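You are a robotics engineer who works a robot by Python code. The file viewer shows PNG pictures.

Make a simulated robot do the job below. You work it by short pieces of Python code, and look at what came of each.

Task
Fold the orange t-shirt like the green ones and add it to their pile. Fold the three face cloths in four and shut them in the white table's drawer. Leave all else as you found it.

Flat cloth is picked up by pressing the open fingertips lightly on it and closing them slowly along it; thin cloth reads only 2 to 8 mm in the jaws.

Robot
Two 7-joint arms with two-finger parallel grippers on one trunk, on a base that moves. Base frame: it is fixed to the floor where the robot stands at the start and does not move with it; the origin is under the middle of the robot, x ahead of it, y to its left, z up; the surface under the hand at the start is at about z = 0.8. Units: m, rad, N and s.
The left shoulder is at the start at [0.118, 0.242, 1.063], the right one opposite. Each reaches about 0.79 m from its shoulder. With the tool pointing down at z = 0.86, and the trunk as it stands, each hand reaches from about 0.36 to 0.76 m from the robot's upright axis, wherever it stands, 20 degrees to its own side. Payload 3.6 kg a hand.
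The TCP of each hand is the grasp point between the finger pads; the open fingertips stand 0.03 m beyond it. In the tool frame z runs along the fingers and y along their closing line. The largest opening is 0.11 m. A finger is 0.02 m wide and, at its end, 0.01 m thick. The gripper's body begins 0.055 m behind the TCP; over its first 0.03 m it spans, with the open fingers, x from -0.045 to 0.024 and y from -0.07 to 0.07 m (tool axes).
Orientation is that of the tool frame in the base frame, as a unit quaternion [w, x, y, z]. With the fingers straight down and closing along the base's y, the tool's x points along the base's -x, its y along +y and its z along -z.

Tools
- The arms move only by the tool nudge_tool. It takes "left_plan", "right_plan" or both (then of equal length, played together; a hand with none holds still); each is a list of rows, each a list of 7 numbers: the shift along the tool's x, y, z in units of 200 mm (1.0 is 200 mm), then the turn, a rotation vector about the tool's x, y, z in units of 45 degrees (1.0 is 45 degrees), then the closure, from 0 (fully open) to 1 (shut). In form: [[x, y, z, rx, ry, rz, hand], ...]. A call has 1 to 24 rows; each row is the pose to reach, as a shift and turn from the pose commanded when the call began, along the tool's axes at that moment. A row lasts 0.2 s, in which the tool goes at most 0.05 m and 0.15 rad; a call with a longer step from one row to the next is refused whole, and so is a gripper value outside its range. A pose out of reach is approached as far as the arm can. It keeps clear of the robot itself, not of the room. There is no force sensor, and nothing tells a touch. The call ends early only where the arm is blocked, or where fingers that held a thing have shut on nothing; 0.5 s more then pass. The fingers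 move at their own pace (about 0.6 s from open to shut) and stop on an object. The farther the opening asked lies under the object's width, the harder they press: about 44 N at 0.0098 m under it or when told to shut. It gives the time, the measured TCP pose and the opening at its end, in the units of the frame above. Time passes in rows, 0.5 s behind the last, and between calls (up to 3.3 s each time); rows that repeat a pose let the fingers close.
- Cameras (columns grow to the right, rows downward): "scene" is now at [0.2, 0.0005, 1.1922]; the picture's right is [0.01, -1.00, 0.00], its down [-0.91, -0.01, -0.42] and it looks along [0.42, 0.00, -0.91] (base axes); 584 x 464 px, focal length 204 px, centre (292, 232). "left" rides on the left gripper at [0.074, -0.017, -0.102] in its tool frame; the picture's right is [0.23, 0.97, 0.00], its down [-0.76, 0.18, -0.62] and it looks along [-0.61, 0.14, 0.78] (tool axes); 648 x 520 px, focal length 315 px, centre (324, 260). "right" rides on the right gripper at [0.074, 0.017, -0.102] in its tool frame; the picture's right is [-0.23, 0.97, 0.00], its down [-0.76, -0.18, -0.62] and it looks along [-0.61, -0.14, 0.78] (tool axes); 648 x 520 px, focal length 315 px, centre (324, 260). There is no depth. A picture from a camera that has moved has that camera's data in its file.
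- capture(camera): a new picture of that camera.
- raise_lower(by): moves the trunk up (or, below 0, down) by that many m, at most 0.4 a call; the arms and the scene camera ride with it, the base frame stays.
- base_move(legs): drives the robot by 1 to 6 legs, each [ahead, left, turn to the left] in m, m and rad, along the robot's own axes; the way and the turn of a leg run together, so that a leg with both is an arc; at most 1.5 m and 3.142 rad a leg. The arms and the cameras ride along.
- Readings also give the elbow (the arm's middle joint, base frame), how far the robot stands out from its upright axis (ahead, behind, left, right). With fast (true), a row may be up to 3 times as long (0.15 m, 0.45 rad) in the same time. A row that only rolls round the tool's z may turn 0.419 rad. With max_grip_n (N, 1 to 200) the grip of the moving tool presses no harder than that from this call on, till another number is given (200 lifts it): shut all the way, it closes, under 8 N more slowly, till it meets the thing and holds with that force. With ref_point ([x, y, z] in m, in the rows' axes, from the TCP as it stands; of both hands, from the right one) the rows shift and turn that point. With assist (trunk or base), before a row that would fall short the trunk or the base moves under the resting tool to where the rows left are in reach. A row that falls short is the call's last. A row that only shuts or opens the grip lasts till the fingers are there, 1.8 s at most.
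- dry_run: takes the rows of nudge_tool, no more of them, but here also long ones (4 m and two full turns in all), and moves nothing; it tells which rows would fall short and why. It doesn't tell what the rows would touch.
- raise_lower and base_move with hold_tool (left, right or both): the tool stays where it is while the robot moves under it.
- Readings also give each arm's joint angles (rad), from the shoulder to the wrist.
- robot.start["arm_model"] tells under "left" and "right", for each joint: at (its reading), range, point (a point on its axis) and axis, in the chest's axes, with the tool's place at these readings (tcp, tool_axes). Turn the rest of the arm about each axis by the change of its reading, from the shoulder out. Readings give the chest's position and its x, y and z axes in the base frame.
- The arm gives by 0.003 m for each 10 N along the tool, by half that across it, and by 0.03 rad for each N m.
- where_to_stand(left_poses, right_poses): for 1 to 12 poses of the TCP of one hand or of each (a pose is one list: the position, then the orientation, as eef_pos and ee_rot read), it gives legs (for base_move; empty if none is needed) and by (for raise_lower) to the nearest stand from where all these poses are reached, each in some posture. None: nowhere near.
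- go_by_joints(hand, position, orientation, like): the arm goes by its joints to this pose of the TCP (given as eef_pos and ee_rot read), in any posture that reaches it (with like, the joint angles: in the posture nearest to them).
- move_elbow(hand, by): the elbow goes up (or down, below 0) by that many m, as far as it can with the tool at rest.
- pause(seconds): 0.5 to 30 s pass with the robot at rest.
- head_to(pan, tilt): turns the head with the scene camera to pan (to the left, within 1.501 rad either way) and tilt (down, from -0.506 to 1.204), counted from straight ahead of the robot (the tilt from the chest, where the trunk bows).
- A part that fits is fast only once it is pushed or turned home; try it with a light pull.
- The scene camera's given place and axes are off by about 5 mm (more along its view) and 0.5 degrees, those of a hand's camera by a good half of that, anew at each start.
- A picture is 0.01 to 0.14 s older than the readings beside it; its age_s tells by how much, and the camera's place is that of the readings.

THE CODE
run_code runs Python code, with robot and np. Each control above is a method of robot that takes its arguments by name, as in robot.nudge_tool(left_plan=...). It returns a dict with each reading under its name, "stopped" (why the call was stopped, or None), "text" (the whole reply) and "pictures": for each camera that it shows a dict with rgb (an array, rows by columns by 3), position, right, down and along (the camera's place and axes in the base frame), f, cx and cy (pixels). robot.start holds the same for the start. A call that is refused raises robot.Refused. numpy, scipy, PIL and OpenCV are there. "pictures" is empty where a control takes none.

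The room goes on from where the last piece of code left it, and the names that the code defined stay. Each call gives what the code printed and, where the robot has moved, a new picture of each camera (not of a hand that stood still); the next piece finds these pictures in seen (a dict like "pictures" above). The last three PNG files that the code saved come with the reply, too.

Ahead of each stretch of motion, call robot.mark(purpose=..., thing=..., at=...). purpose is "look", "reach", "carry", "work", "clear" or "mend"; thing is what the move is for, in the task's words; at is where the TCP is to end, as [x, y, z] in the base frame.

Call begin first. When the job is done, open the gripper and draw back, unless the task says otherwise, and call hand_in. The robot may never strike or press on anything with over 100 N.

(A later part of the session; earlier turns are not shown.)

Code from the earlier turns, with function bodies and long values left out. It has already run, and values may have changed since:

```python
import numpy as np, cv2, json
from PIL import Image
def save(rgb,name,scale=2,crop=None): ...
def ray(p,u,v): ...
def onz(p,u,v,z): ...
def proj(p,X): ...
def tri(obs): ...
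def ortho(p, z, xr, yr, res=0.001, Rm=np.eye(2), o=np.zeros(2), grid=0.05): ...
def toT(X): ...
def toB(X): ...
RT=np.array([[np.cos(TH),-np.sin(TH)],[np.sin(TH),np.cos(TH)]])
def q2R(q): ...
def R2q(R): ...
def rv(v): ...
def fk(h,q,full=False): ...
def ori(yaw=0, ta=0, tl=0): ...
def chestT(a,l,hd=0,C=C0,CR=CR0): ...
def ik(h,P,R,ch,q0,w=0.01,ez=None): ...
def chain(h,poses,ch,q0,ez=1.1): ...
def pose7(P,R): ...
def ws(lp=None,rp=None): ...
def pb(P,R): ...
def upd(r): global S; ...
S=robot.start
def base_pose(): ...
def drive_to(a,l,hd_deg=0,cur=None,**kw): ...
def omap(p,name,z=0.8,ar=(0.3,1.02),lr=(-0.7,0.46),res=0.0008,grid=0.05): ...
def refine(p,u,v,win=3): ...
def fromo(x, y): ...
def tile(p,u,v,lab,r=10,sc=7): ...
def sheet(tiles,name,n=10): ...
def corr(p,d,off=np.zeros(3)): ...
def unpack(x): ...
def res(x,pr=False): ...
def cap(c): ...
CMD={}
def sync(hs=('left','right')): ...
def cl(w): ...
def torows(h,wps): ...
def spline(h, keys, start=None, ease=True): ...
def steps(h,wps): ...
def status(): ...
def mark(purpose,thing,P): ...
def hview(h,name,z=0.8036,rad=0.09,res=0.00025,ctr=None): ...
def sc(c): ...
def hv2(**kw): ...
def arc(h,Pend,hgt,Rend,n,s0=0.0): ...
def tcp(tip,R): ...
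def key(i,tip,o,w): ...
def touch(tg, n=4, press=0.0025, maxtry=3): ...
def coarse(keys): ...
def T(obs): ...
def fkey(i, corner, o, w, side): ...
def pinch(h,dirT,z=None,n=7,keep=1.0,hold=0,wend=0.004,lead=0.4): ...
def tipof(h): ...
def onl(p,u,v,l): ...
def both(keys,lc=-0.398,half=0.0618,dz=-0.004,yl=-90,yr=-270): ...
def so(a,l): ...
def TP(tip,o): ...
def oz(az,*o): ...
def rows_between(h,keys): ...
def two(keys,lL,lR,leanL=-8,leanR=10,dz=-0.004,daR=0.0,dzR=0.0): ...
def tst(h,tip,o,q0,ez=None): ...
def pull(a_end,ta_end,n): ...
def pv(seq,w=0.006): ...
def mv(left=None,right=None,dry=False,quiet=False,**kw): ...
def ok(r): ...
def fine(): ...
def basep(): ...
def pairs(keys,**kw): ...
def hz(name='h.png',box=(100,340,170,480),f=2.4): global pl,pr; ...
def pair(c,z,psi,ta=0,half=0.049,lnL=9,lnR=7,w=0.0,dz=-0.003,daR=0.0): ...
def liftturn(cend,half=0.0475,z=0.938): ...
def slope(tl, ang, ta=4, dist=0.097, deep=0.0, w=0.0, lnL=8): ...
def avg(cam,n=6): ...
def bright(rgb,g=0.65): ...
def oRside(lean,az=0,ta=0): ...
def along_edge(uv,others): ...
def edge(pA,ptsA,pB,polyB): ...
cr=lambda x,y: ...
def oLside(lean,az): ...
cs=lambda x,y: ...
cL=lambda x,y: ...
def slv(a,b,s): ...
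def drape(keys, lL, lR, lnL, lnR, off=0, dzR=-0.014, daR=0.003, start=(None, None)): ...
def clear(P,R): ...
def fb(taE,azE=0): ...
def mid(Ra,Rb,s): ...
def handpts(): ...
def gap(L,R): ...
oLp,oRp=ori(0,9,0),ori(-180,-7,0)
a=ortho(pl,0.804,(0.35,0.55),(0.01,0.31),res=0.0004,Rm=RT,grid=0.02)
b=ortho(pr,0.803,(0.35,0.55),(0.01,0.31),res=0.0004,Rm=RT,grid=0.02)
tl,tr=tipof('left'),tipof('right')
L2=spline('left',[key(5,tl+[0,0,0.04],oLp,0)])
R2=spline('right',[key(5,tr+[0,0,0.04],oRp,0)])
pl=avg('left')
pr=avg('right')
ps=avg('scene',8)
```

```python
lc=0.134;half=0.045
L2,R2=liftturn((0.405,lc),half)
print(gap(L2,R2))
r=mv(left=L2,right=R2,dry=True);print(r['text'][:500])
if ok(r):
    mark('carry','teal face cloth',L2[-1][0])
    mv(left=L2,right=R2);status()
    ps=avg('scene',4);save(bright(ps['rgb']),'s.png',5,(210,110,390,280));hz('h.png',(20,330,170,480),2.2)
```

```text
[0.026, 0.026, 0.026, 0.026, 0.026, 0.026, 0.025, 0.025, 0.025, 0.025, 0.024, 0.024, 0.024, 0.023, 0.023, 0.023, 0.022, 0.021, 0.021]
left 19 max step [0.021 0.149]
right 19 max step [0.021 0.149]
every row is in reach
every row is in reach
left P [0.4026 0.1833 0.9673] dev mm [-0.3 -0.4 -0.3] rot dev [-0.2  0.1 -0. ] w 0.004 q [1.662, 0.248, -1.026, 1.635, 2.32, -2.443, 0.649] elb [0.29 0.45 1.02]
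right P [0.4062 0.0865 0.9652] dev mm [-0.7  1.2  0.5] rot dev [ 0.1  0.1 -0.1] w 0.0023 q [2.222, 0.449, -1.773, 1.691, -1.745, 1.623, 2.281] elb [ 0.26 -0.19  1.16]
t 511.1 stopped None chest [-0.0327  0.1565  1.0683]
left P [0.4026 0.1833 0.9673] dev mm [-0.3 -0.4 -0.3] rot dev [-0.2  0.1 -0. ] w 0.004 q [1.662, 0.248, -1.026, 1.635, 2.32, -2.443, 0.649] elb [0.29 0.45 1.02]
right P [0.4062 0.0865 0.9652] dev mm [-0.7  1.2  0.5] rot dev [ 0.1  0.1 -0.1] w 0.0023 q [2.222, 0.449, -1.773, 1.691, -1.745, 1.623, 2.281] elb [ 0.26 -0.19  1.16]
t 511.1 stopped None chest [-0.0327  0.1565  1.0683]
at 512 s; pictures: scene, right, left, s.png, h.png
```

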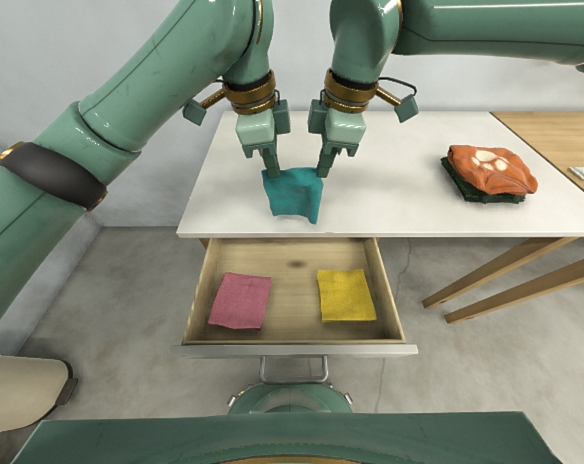

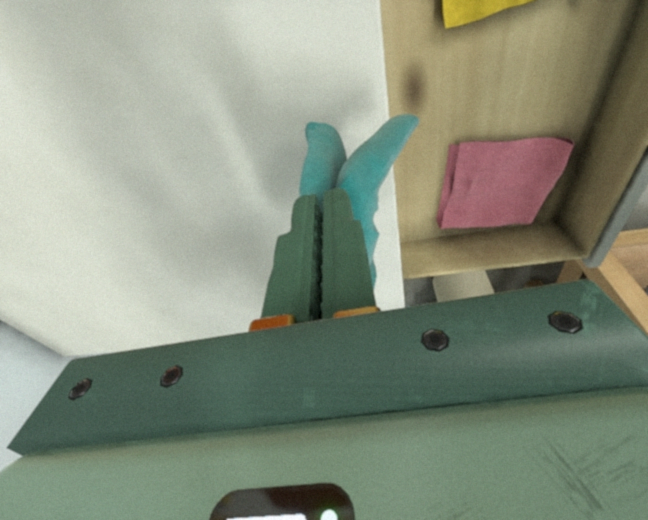

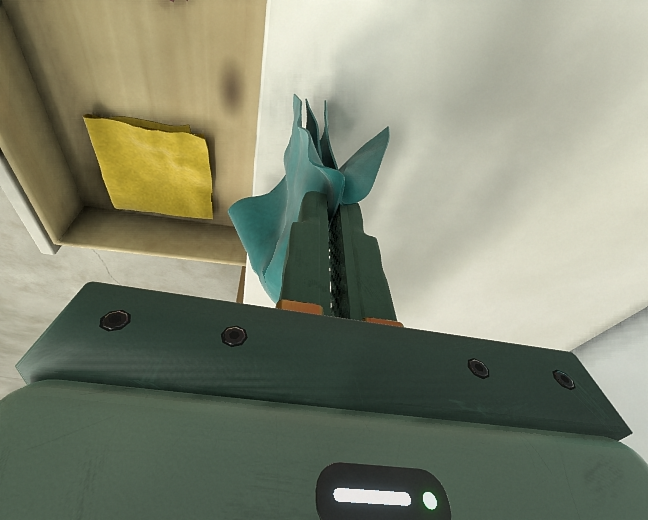

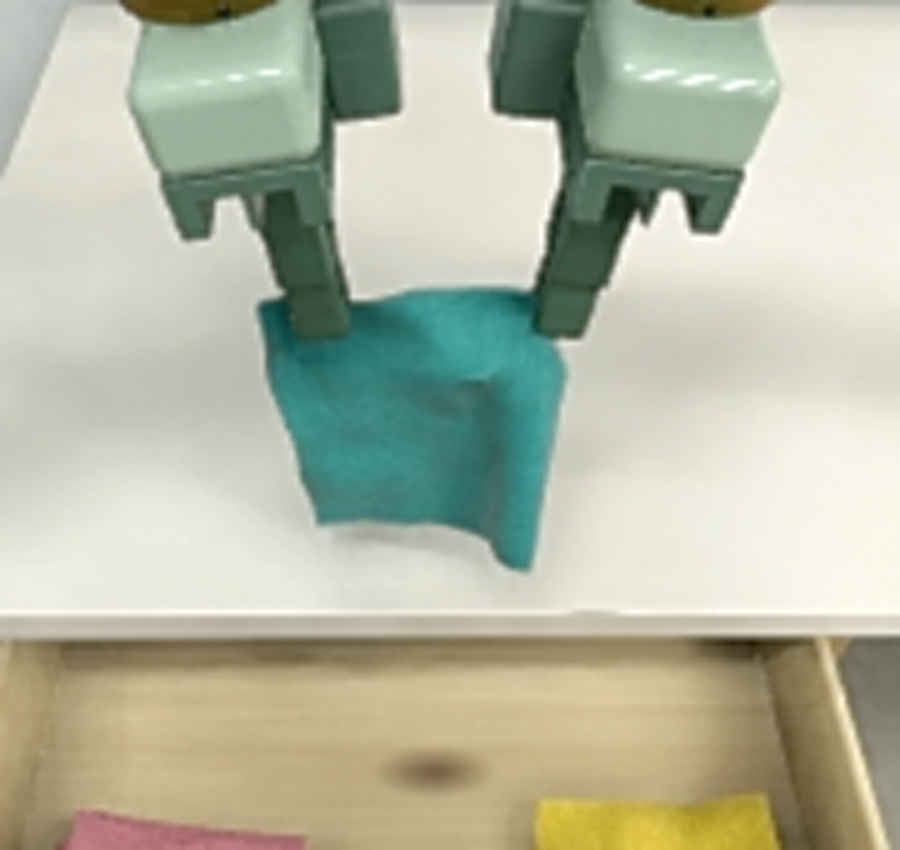

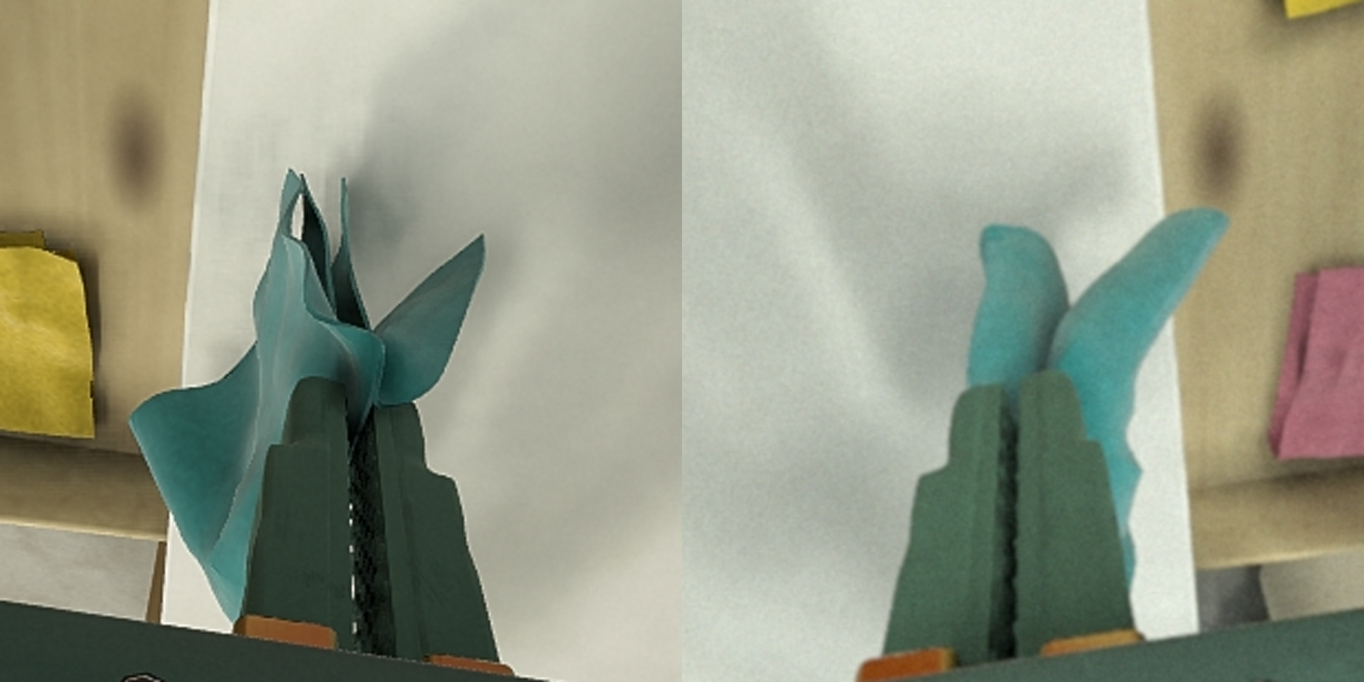

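```python
ps=avg('scene');pl=avg('left');pr=avg('right')
print('near leg',T([(ps,210+524/5,110+570/5),(pr,417,118)]),T([(ps,210+524/5,110+570/5),(pl,229,209)]))
print('near outer corner',T([(ps,210+318/5,110+524/5),(pl,295,95)]))
print('top left',T([(ps,210+260/5,110+303/5),(pl,345,178)]))
for nm,p_,uv in[('far outer',pl,(389,127)),('inner2',pl,(326,101)),('inner1',pl,(307,99)),('far leg',pr,(308,124))]:
    print(nm,np.round(toT(onz(p_,*uv,0.832)),3))
omap(ps,'o.png',0.695,(0.10,0.44),(-0.08,0.37),0.0005,0.05)
kw=dict(half=half,daR=0.004)
for ab in(-0.23,-0.25,-0.27):
  for tm in(42,50):
    off=-0.133-ab
    ks=[(5,(0.288+off,lc),0.87,-90,tm*0.6,0),(9,(0.33+off,lc),0.822,-90,tm,0),(11,(0.32+off,lc),0.80,-90,tm,0),(14,(0.275+off,lc),0.785,-90,tm*0.8,0),(17,(0.236+off,lc),0.757,-90,22,0),(20,(0.206+off,lc),0.729,-90,10,0),(22,(0.194+off,lc),0.714,-90,4,0)]
    L2,R2=pairs(ks,**kw)
    print(ab,tm,mv(left=L2,right=R2,dry=True)['text'][:330])
```

```text
near leg (array([0.3539, 0.0977, 0.8433]), [array([-0., -0.]), array([ 0., -0.])]) (array([0.3479, 0.0987, 0.8513]), [array([ 0.1, -0.1]), array([-0.1, -0.3])])
near outer corner (array([0.3867, 0.1896, 0.8363]), [array([ 0.1, -0.1]), array([-0.1, -0.4])])
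top left (array([0.4063, 0.2049, 0.9458]), [array([ 0.3, -0.4]), array([-0.9, -2.2])])
far outer [0.456 0.18  0.832]
inner2 [0.408 0.188 0.832]
inner1 [0.395 0.187 0.832]
far leg [0.426 0.091 0.832]
left 22 max step [0.018 0.074]
right 22 max step [0.018 0.074]
right hand would fall short: row 10, 11, 12, 13 (row 10: joint 5, 7 at its end (1 is at the shoulder); short by 0.015 m and 0.017 rad; another posture of the arm reaches the last pose; with assist the robot looks for a place from which the rows are in reach)
-0.23 42 right hand would fall short: row 10, 11, 12, 13 (row 10: joint 5, 7 at its end (1 is at the shoulder); short by 0.015 m and 0.017 rad; another posture of the arm reaches the last pose; with assist the robot looks for a place from which the rows are in reach)
left 22 max step [0.019 0.105]
right 22 max step [0.019 0.105]
right hand would fall short: row 8, 9, 10, 11, 12, 13, 14, 15 (row 8: joint 5, 7 at its end (1 is at the shoulder); short by 0.01 m and 0.052 rad; another posture of the arm reaches the last pose; with assist the robot looks for a place from which the rows are in reach)
-0.23 50 right hand would fall short: row 8, 9, 10, 11, 12, 13, 14, 15 (row 8: joint 5, 7 at its end (1 is at the shoulder); short by 0.01 m and 0.052 rad; another posture of the arm reaches the last pose; with assist the robot looks for a place from which the rows are in reach)
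left 22 max step [0.018 0.074]
right 22 max step [0.018 0.074]
right hand would fall short: row 11 (row 11: joint 5, 7 at its end (1 is at the shoulder); short by 0.013 m and 0.017 rad; another posture of the arm reaches the last pose; with assist the robot looks for a place from which the rows are in reach)
-0.25 42 right hand would fall short: row 11 (row 11: joint 5, 7 at its end (1 is at the shoulder); short by 0.013 m and 0.017 rad; another posture of the arm reaches the last pose; with assist the robot looks for a place from which the rows are in reach)
left 22 max step [0.018 0.105]
right 22 max step [0.018 0.105]
right hand would fall short: row 8, 9, 10, 11, 12, 13, 14 (row 8: joint 5, 7 at its end (1 is at the shoulder); short by 0.006 m and 0.035 rad; another posture of the arm reaches the last pose; with assist the robot looks for a place from which the rows are in reach)
-0.25 50 right hand would fall short: row 8, 9, 10, 11, 12, 13, 14 (row 8: joint 5, 7 at its end (1 is at the shoulder); short by 0.006 m and 0.035 rad; another posture of the arm reaches the last pose; with assist the robot looks for a place from which the rows are in reach)
left 22 max step [0.018 0.074]
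right 22 max step [0.018 0.074]
every row is in reach
-0.27 42 every row is in reach
left 22 max step [0.018 0.105]
right 22 max step [0.018 0.105]
right hand would fall short: row 9, 10, 11, 12, 13, 14 (row 9: joint 5, 7 at its end (1 is at the shoulder); short by 0.014 m and 0.087 rad; another posture of the arm reaches the last pose; with assist the robot looks for a place from which the rows are in reach)
-0.27 50 right hand would fall short: row 9, 10, 11, 12, 13, 14 (row 9: joint 5, 7 at its end (1 is at the shoulder); short by 0.014 m and 0.087 rad; another posture of the arm reaches the last pose; with assist the robot looks for a place from which the rows are in reach)
at 512 s; pictures: scene, o.png
```

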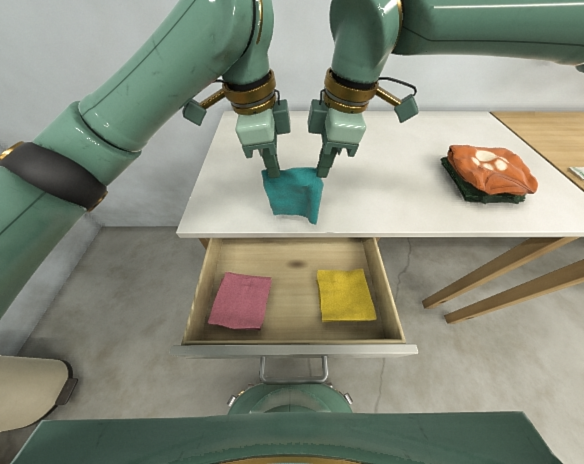

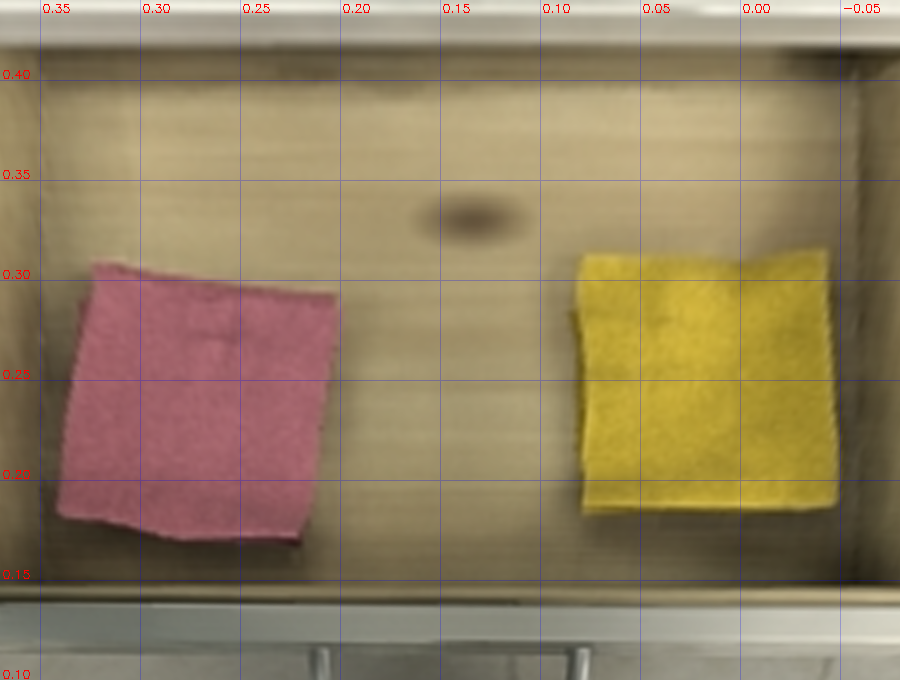

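```python
mark('carry','teal face cloth',(0.265,0.18,0.967))
drive_to(-0.275,0.16,0)
sync()
CMD['left']=(CMD['left'][0],CMD['left'][1],1.0);CMD['right']=(CMD['right'][0],CMD['right'][1],1.0)
print(tipof('left'),tipof('right'))
lc=0.139
ks=[(4,(0.268,lc),0.89,-90,18,0),(8,(0.288,lc),0.84,-90,34,0),(12,(0.333,lc),0.818,-90,42,0)]
ks2=[(14,(0.32,lc),0.798,-90,42,0),(17,(0.275,lc),0.785,-90,36,0),(20,(0.236,lc),0.757,-90,22,0),(22,(0.206,lc),0.729,-90,10,0),(24,(0.194,lc),0.714,-90,4,0)]
L2,R2=pairs(ks+ks2,**kw)
r=mv(left=L2,right=R2,dry=True);print(r['text'][:400])
if ok(r):
    L2,R2=pairs(ks,**kw)
    mv(left=L2,right=R2);status()
    ps=avg('scene',4);save(bright(ps['rgb']),'s.png',5,(210,130,390,300));hz('h.png',(0,330,120,530),1.8)
```

```text
stopped None pos [-0.2733  0.1632  0.    ] hd 0.004571315670079418
[0.264  0.1838 0.9379] [0.2679 0.0954 0.9353]
left 24 max step [0.019 0.105]
right 24 max step [0.019 0.105]
every row is in reach
every row is in reach
left P [0.3124 0.1884 0.8398] dev mm [-0.7 -0.3 -0.2] rot dev [-0.2  0.1 -0.4] w 0.004 q [1.115, 0.281, -1.009, 1.901, 0.937, -1.911, 0.099] elb [0.08 0.47 0.87]
right P [0.3168 0.0917 0.8368] dev mm [-0.3  1.4 -0.3] rot dev [ 0.3 -0.   0.2] w 0.0023 q [1.946, 0.471, -1.972, 1.955, -2.798, 1.316, 2.967] elb [ 0.13 -0.2   1.08]
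t 516.6 stopped None chest [-0.1731  0.1623  1.0688]
left P [0.3124 0.1884 0.8398] dev mm [-0.7 -0.3 -0.2] rot dev [-0.2  0.1 -0.4] w 0.004 q [1.115, 0.281, -1.009, 1.901, 0.937, -1.911, 0.099] elb [0.08 0.47 0.87]
right P [0.3168 0.0917 0.8368] dev mm [-0.3  1.4 -0.3] rot dev [ 0.3 -0.   0.2] w 0.0023 q [1.946, 0.471, -1.972, 1.955, -2.798, 1.316, 2.967] elb [ 0.13 -0.2   1.08]
t 516.6 stopped None chest [-0.1731  0.1623  1.0688]
at 517 s; pictures: scene, right, left, s.png, h.png
```

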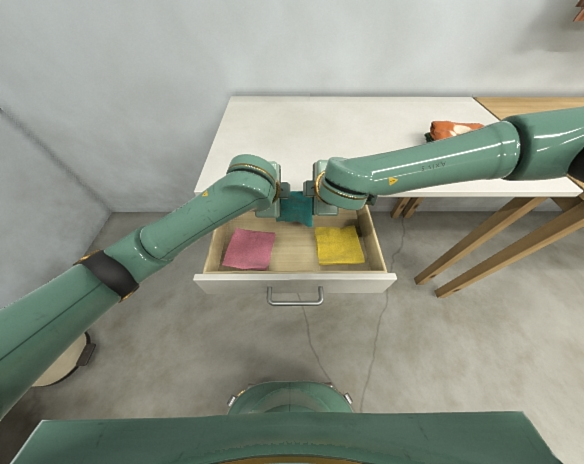

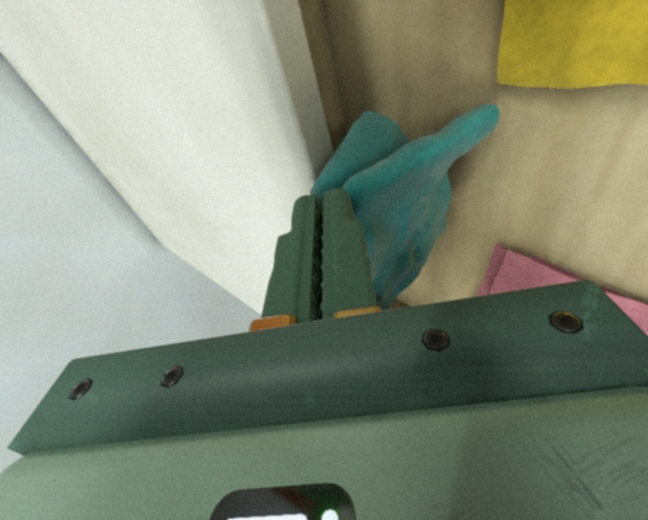

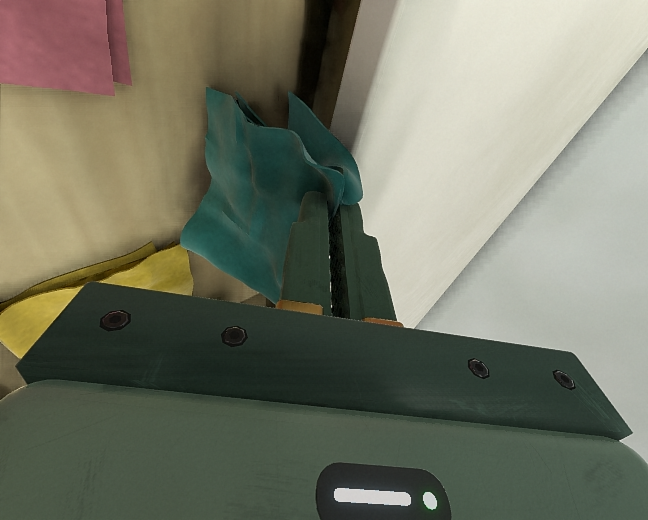

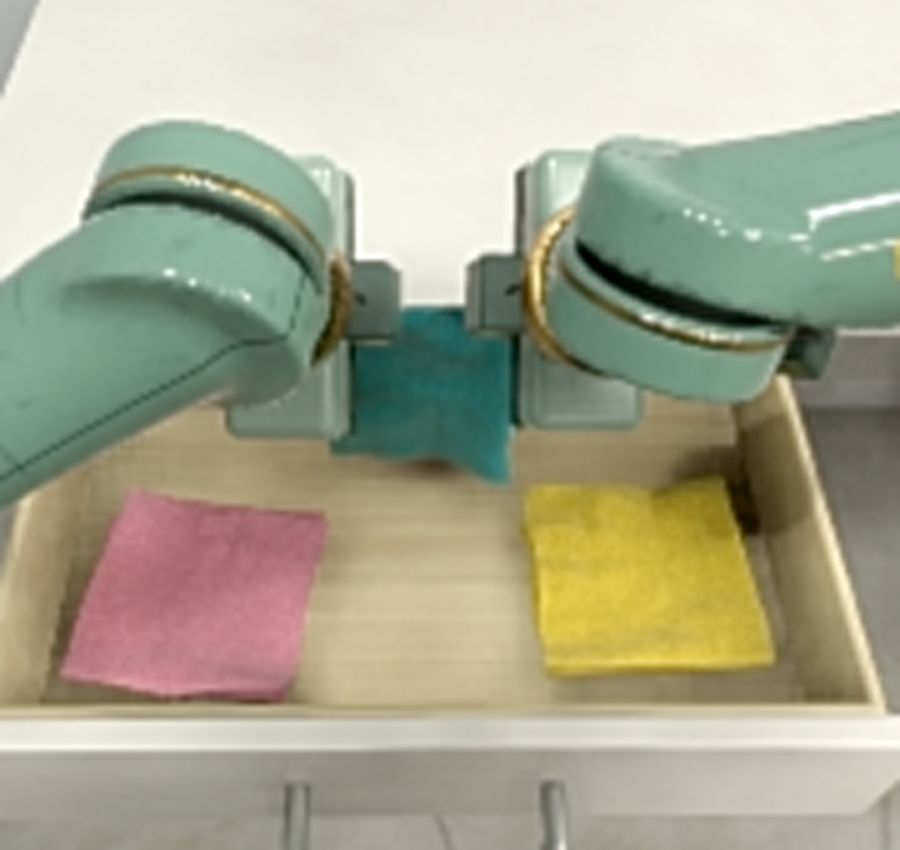

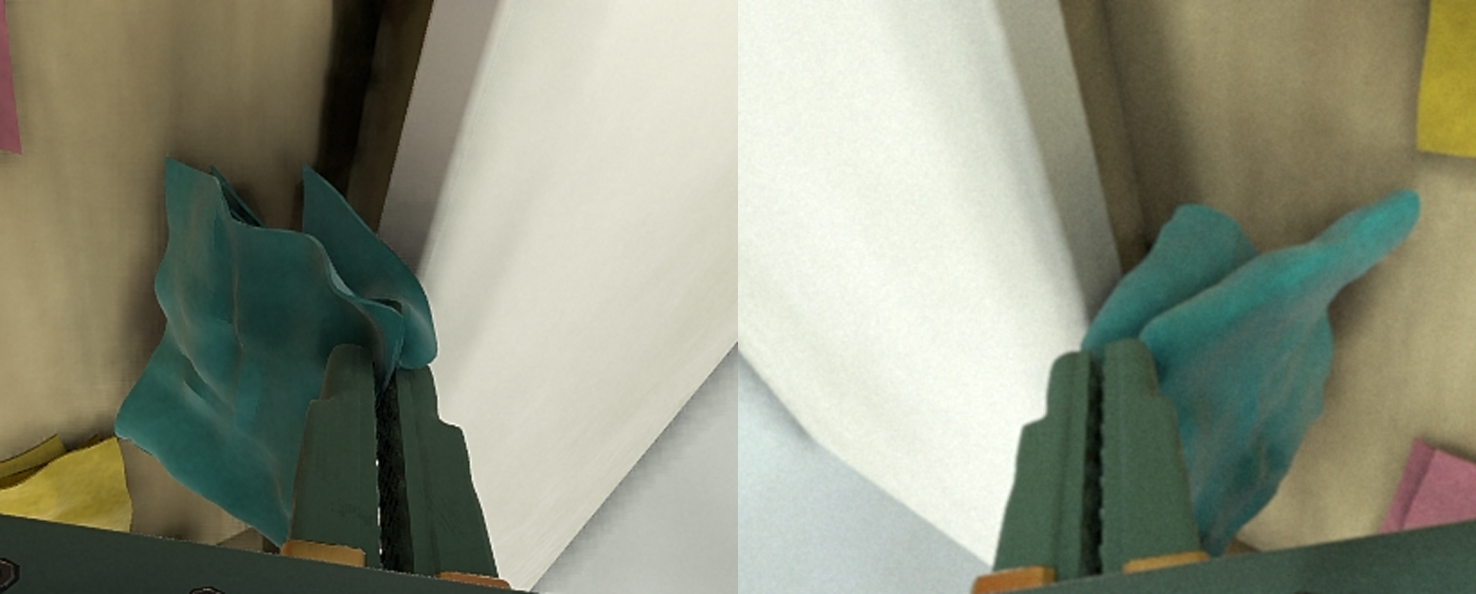

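```python
ps=avg('scene');pl=avg('left');pr=avg('right')
print('near leg',T([(ps,210+503/5,130+483/5),(pr,497,112)]),T([(pl,181,242),(pr,497,112)]))
print('near outer corner',T([(ps,210+333/5,130+451/5),(pl,207,87)]))
for nm,p_,uv in[('far outer',pl,(289,92)),('inner',pl,(238,95)),('far leg',pr,(368,111))]:
    print(nm,np.round(toT(onz(p_,*uv,0.72)),3))
print(tipof('left'),tipof('right'))
```

```text
near leg (array([0.3039, 0.0955, 0.711 ]), [array([0.2, 0.4]), array([-2.6,  1.8])]) (array([0.2996, 0.0902, 0.72  ]), [array([ 0.6, -0.1]), array([ 0.9, -0.1])])
near outer corner (array([0.3268, 0.1978, 0.7159]), [array([ 0. , -0.1]), array([-0.6, -0.4])])
far outer [0.382 0.193 0.72 ]
inner [0.344 0.194 0.72 ]
far leg [0.38  0.096 0.72 ]
[0.333 0.184 0.818] [0.337 0.094 0.815]
at 518 s; pictures: none, as the robot has not moved
```

```python
ks=[(3,(0.334,lc),0.793,-90,41,0),(5,(0.312,lc),0.787,-90,40,0),(8,(0.268,lc),0.779,-90,35,0)]
L2,R2=pairs(ks,**kw)
r=mv(left=L2,right=R2,dry=True);print(r['text'][:400])
print([clear(*x[:2]) for x in R2])
if ok(r):
    mark('carry','teal face cloth',(0.19,0.188,0.744))
    mv(left=L2,right=R2);status()
    ps=avg('scene',4);save(bright(ps['rgb']),'s.png',5,(210,130,390,300));hz('h.png',(0,330,120,530),1.8)
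```

```text
left 8 max step [0.017 0.029]
right 8 max step [0.017 0.029]
every row is in reach
every row is in reach
[(np.float64(0.822), None), (np.float64(0.813), None), (np.float64(0.806), None), (np.float64(0.803), None), (np.float64(0.801), None), (np.float64(0.801), None), (np.float64(0.801), None), (np.float64(0.803), None)]
left P [0.2503 0.1883 0.8035] dev mm [-0.7 -0.4  0.2] rot dev [ 0.2 -0.1 -0.3] w 0.004 q [0.993, 0.291, -1.026, 2.037, 1.028, -2.086, 0.246] elb [0.06 0.47 0.84]
right P [0.2539 0.0913 0.8001] dev mm [-1.1  1.  -0.3] rot dev [ 0.4 -0.2  0.2] w 0.0023 q [1.841, 0.503, -1.941, 2.098, -2.848, 1.445, 2.967] elb [ 0.13 -0.21  1.05]
t 519.6 stopped None chest [-0.1727  0.162   1.0675]
left P [0.2503 0.1883 0.8035] dev mm [-0.7 -0.4  0.2] rot dev [ 0.2 -0.1 -0.3] w 0.004 q [0.993, 0.291, -1.026, 2.037, 1.028, -2.086, 0.246] elb [0.06 0.47 0.84]
right P [0.2539 0.0913 0.8001] dev mm [-1.1  1.  -0.3] rot dev [ 0.4 -0.2  0.2] w 0.0023 q [1.841, 0.503, -1.941, 2.098, -2.848, 1.445, 2.967] elb [ 0.13 -0.21  1.05]
t 519.6 stopped None chest [-0.1727  0.162   1.0675]
at 520 s; pictures: scene, right, left, s.png, h.png
```

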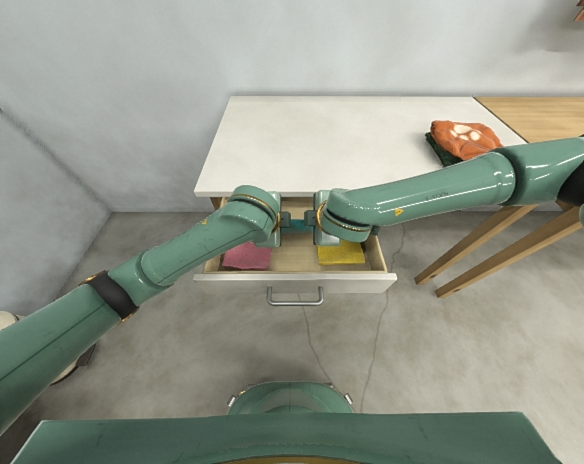

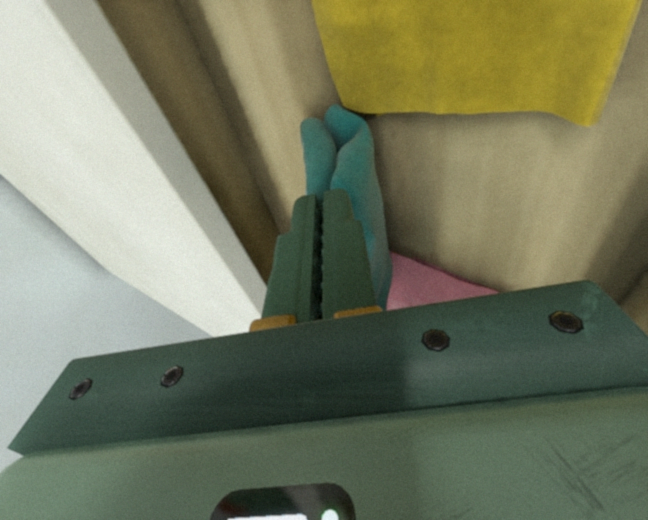

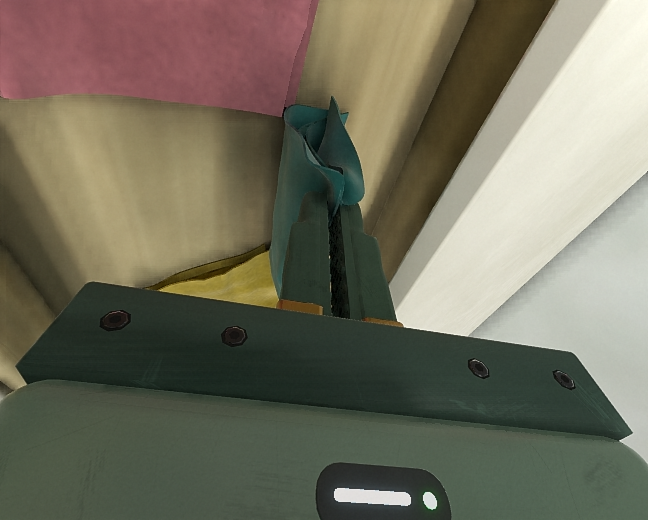

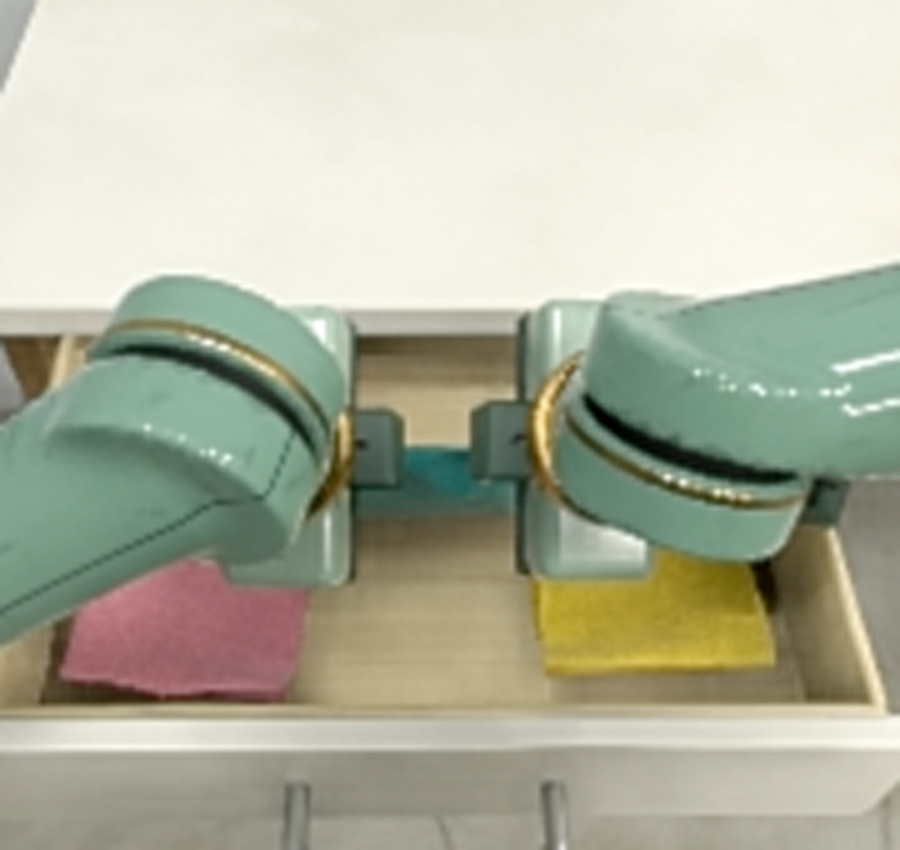

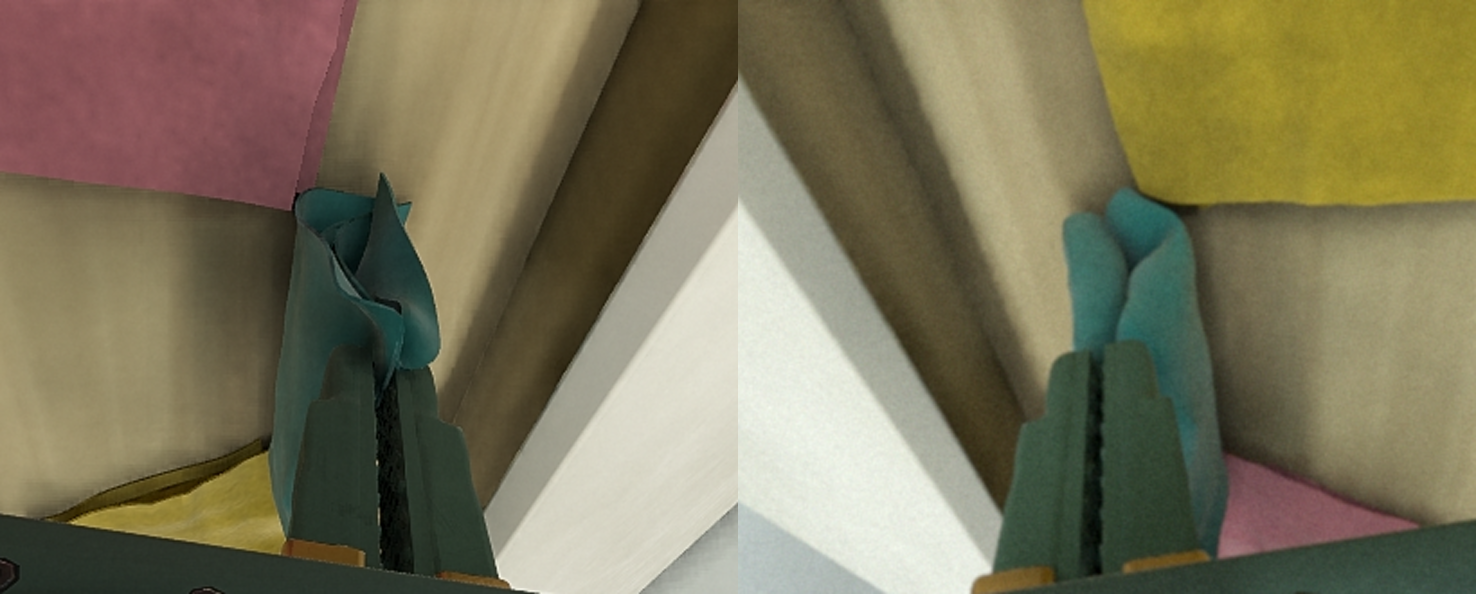

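```python
ks=[(3,(0.238,lc),0.759,-90,23,0),(6,(0.209,lc),0.731,-90,11,0),(9,(0.196,lc),0.714,-90,4,0)]
L2,R2=pairs(ks,**kw)
r=mv(left=L2,right=R2,dry=True);print(r['text'][:400])
print([clear(*x[:2])[0] for x in R2],[clear(*x[:2])[0] for x in L2])
if ok(r):
    mv(left=L2,right=R2);status()
    ps=avg('scene',4);save(bright(ps['rgb']),'s.png',5,(210,150,390,320));hz('h.png',(60,350,60,600),1.4)
```

```text
left 9 max step [0.013 0.07 ]
right 9 max step [0.013 0.07 ]
every row is in reach
every row is in reach
[np.float64(0.805), np.float64(0.805), np.float64(0.804), np.float64(0.801), np.float64(0.797), np.float64(0.795), np.float64(0.791), np.float64(0.788), np.float64(0.787)] [np.float64(0.807), np.float64(0.807), np.float64(0.805), np.float64(0.803), np.float64(0.799), np.float64(0.796), np.float64(0.793), np.float64(0.79), np.float64(0.789)]
left P [0.1936 0.1884 0.7463] dev mm [-0.3 -0.3  2.7] rot dev [ 0.1 -0.5 -0.1] w 0.004 q [0.97, 0.26, -0.983, 1.874, 1.595, -2.279, 0.419] elb [0.06 0.46 0.84]
right P [0.1977 0.0912 0.7422] dev mm [-0.3  0.8  1.5] rot dev [ 0.6 -0.5  0.3] w 0.0023 q [1.714, 0.501, -1.854, 1.929, -2.267, 1.361, 2.677] elb [ 0.13 -0.2   1.02]
t 521.7 stopped None chest [-0.1732  0.162   1.068 ]
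left P [0.1936 0.1884 0.7463] dev mm [-0.3 -0.3  2.7] rot dev [ 0.1 -0.5 -0.1] w 0.004 q [0.97, 0.26, -0.983, 1.874, 1.595, -2.279, 0.419] elb [0.06 0.46 0.84]
right P [0.1977 0.0912 0.7422] dev mm [-0.3  0.8  1.5] rot dev [ 0.6 -0.5  0.3] w 0.0023 q [1.714, 0.501, -1.854, 1.929, -2.267, 1.361, 2.677] elb [ 0.13 -0.2   1.02]
t 521.7 stopped None chest [-0.1732  0.162   1.068 ]
at 522 s; pictures: scene, right, left, s.png, h.png
```

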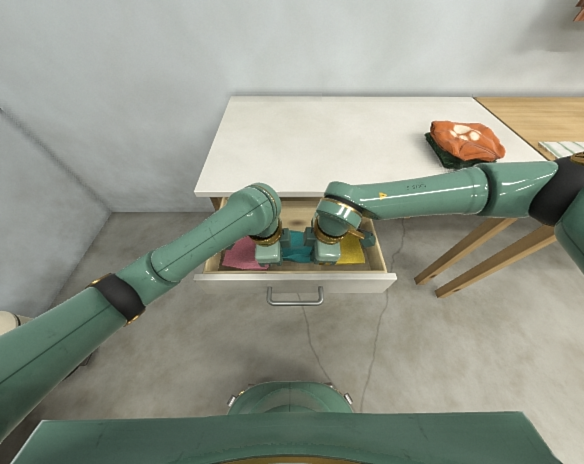

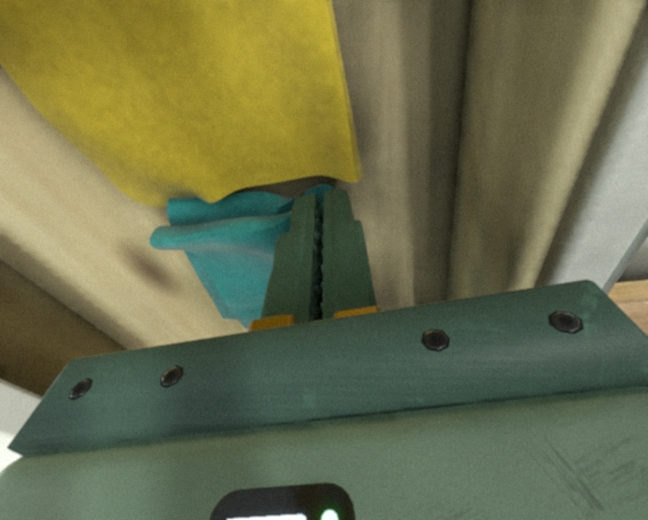

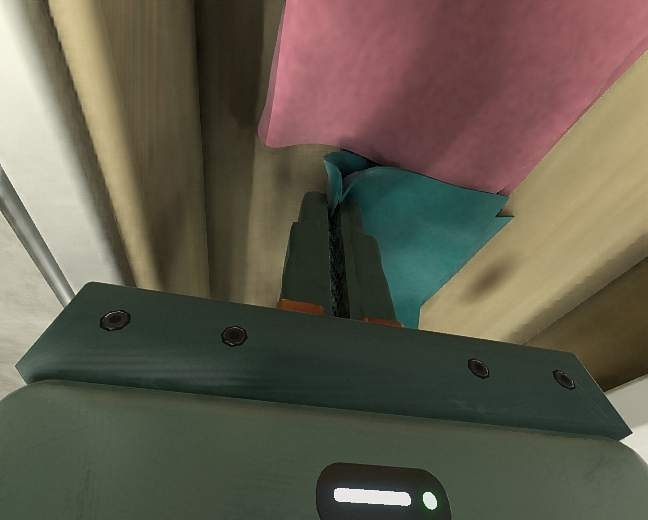

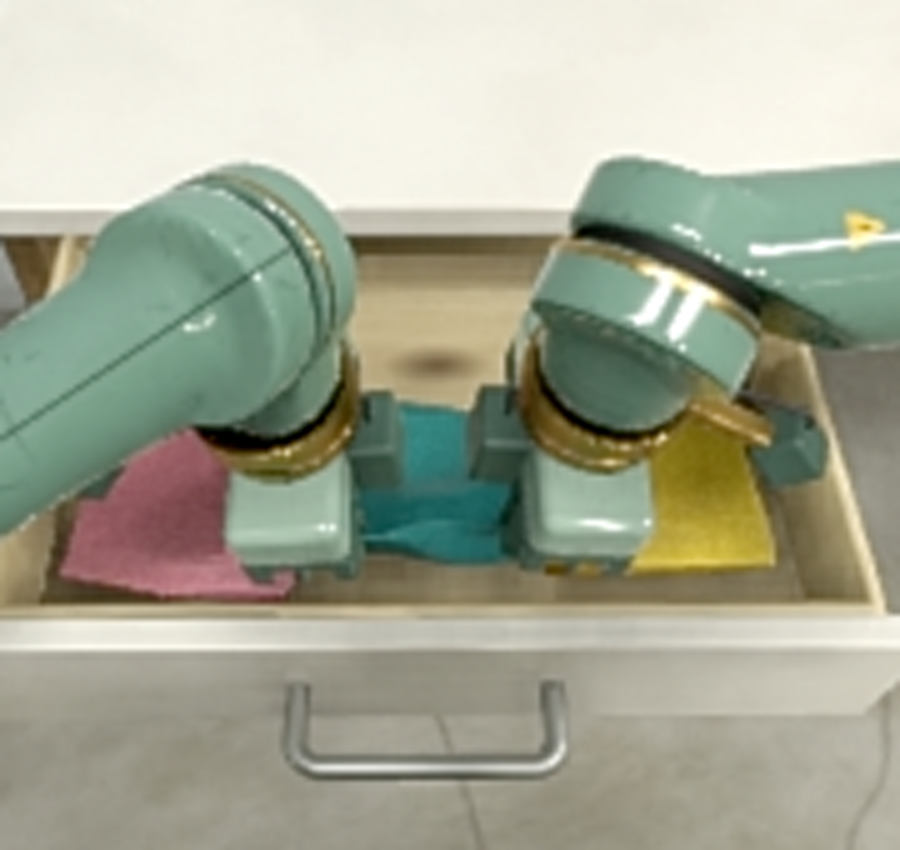

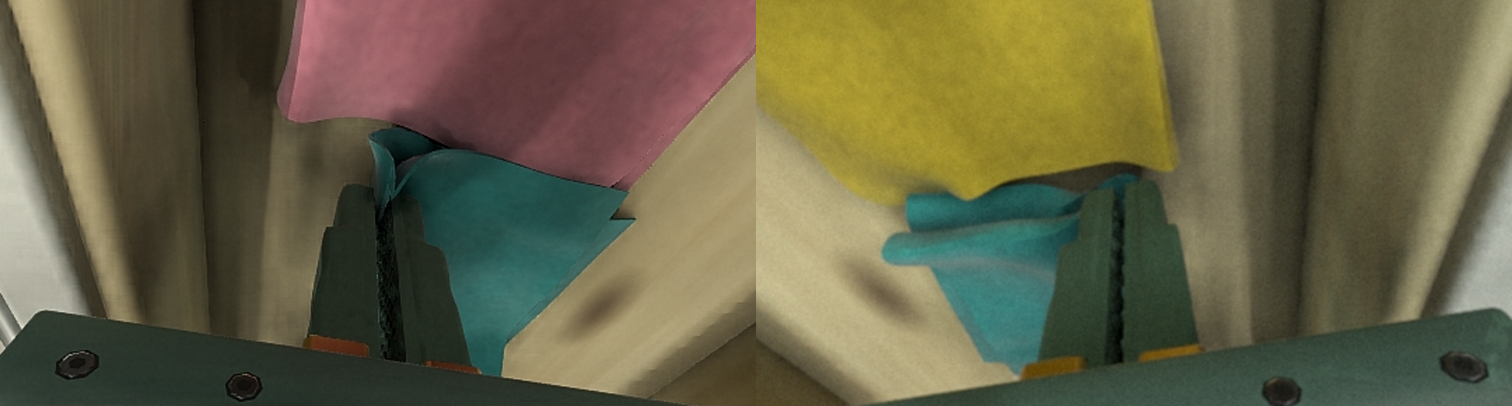

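```python
ks=[(2,(0.192,lc),0.718,-90,3,0.017),(4,(0.178,lc),0.723,-90,0,0.018),(6,(0.177,lc),0.749,-90,0,0.02),(9,(0.20,lc),0.81,-90,3,0.03)]
KL=[];KR=[]
for i,c,z,psi,ta,w in ks:
    l_,r_=pair(c,z,psi,ta,w=w,**kw);KL.append(key(i,*l_));KR.append(key(i,*r_))
KL.append(key(14,(0.215,0.27,0.87),(-90,16,-9),0.03));KR.append(key(14,(0.225,-0.02,0.89),(-270,8,9),0.04))
L2,R2=spline('left',KL),spline('right',KR)
r=mv(left=L2,right=R2,dry=True);print(r['text'][:400])
if ok(r):
    mark('clear','teal face cloth',L2[-1][0])
    mv(left=L2,right=R2);status()
    ps=avg('scene',8);save(bright(ps['rgb']),'s.png',6,(195,185,395,310));hz('h.png',(0,350,20,630),1.25)
    omap(ps,'o.png',0.70,(0.10,0.44),(-0.08,0.37),0.0005,0.05)
```

```text
left 14 max step [0.027 0.045]
right 14 max step [0.038 0.026]
every row is in reach
every row is in reach
left P [0.2071 0.2747 0.8989] dev mm [0.3 0.1 0.4] rot dev [ 0.1 -0.1  0. ] w 0.0297 q [1.326, 0.562, -0.923, 2.201, 2.04, -2.419, 0.684] elb [0.09 0.55 0.94]
right P [ 0.2207 -0.0249  0.9195] dev mm [-0.2 -0.2  0.2] rot dev [ 0.  -0.3  0.2] w 0.0383 q [2.089, 0.911, -1.712, 2.094, -1.965, 1.599, 2.272] elb [ 0.05 -0.31  1.11]
t 525.2 stopped None chest [-0.1729  0.1621  1.0677]
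left P [0.2071 0.2747 0.8989] dev mm [0.3 0.1 0.4] rot dev [ 0.1 -0.1  0. ] w 0.0297 q [1.326, 0.562, -0.923, 2.201, 2.04, -2.419, 0.684] elb [0.09 0.55 0.94]
right P [ 0.2207 -0.0249  0.9195] dev mm [-0.2 -0.2  0.2] rot dev [ 0.  -0.3  0.2] w 0.0383 q [2.089, 0.911, -1.712, 2.094, -1.965, 1.599, 2.272] elb [ 0.05 -0.31  1.11]
t 525.2 stopped None chest [-0.1729  0.1621  1.0677]
at 525 s; pictures: scene, right, left, s.png, h.png, o.png
```

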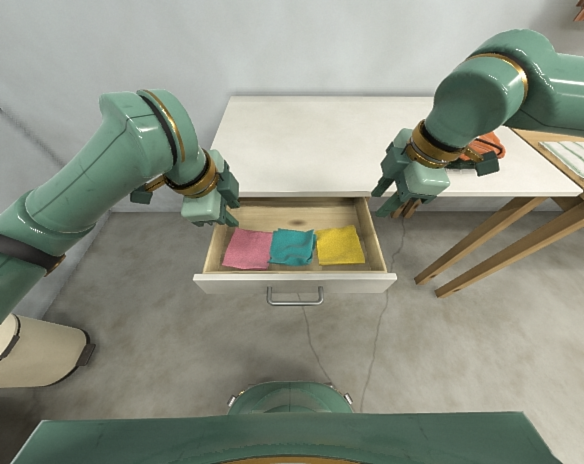

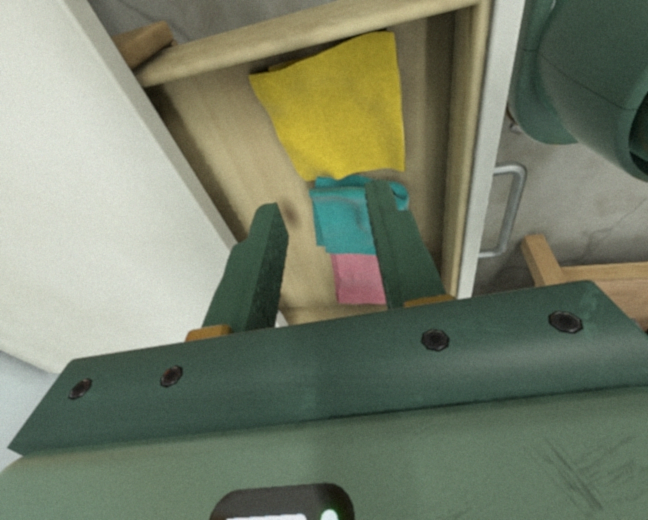

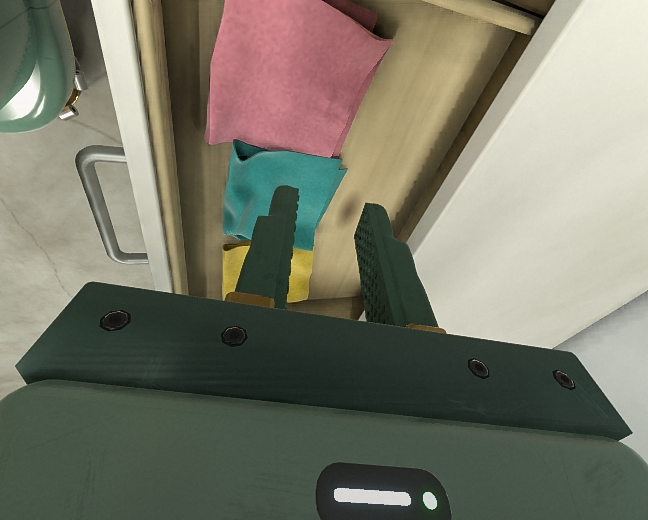

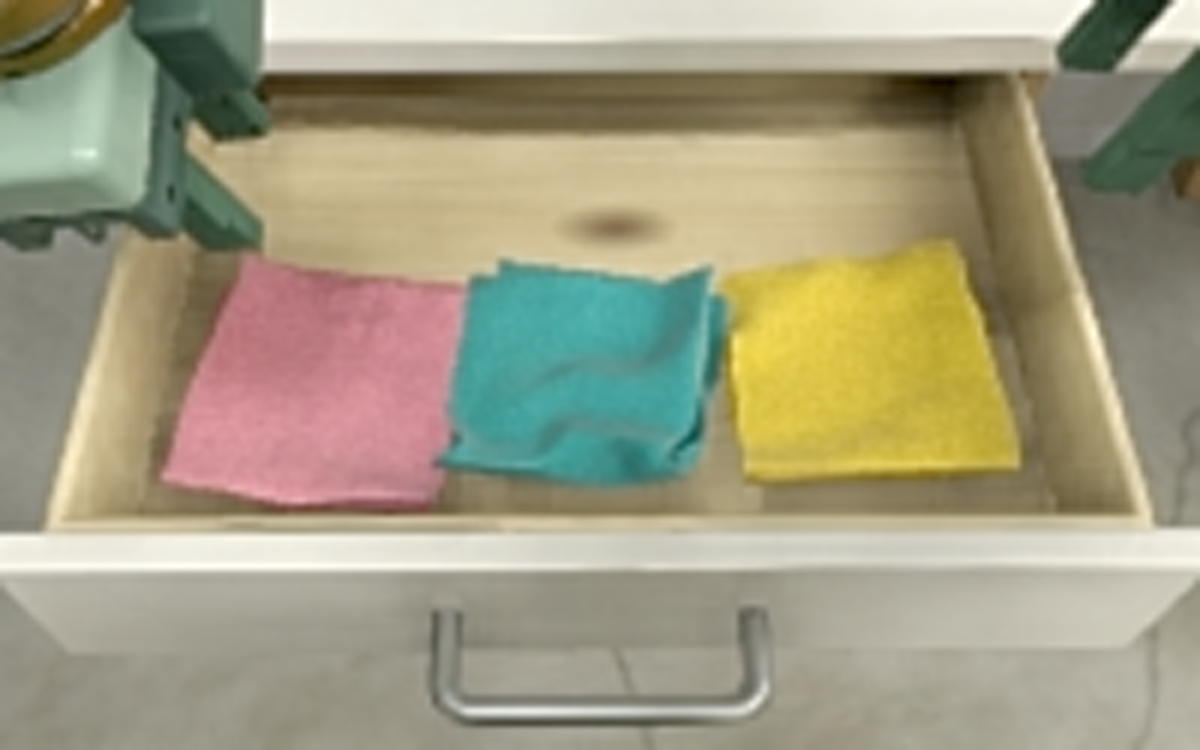

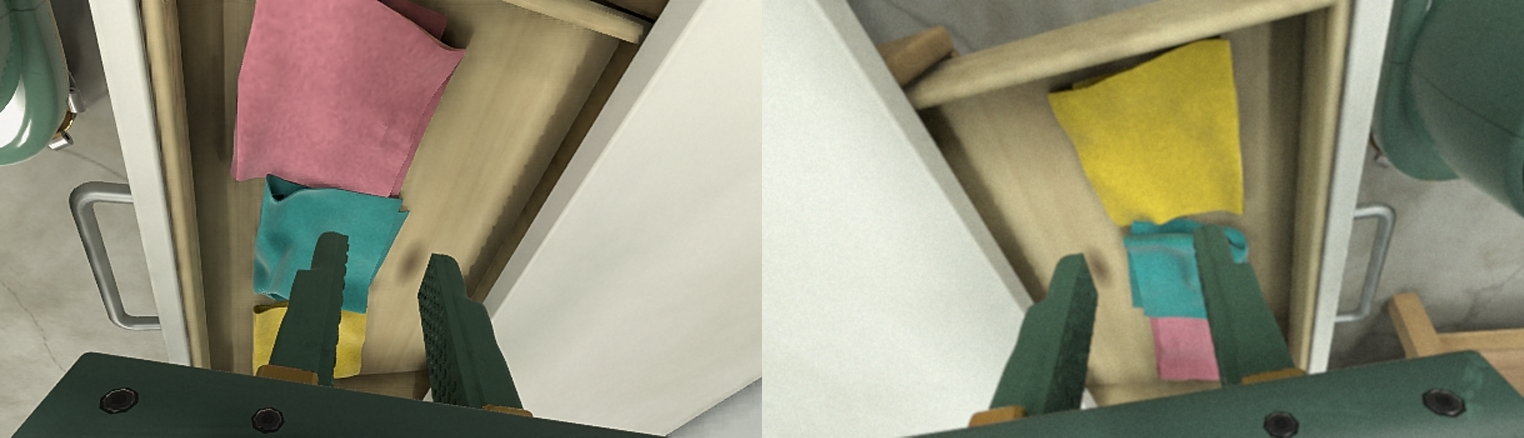

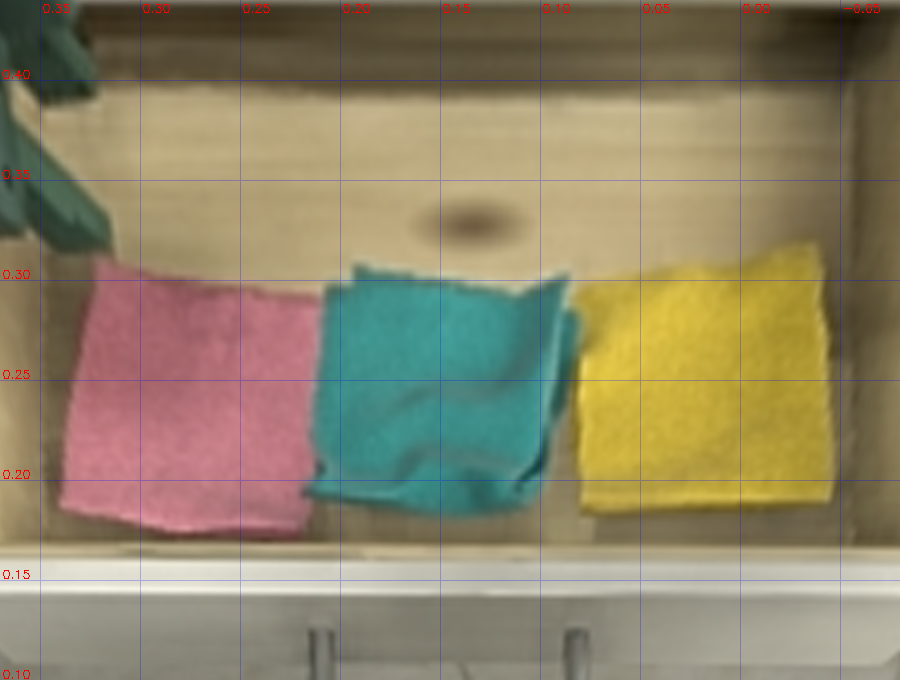

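```python
ps=avg('scene',16);pl=avg('left',8);pr=avg('right',10)
save(bright(ps['rgb']),'s.png',14,(260,218,330,275))
save(bright(pl['rgb']),'l.png',7,(205,125,360,270))
save(bright(pr['rgb']),'r.png',8,(290,155,425,270))
```

```text
at 525 s; pictures: s.png, l.png, r.png
```

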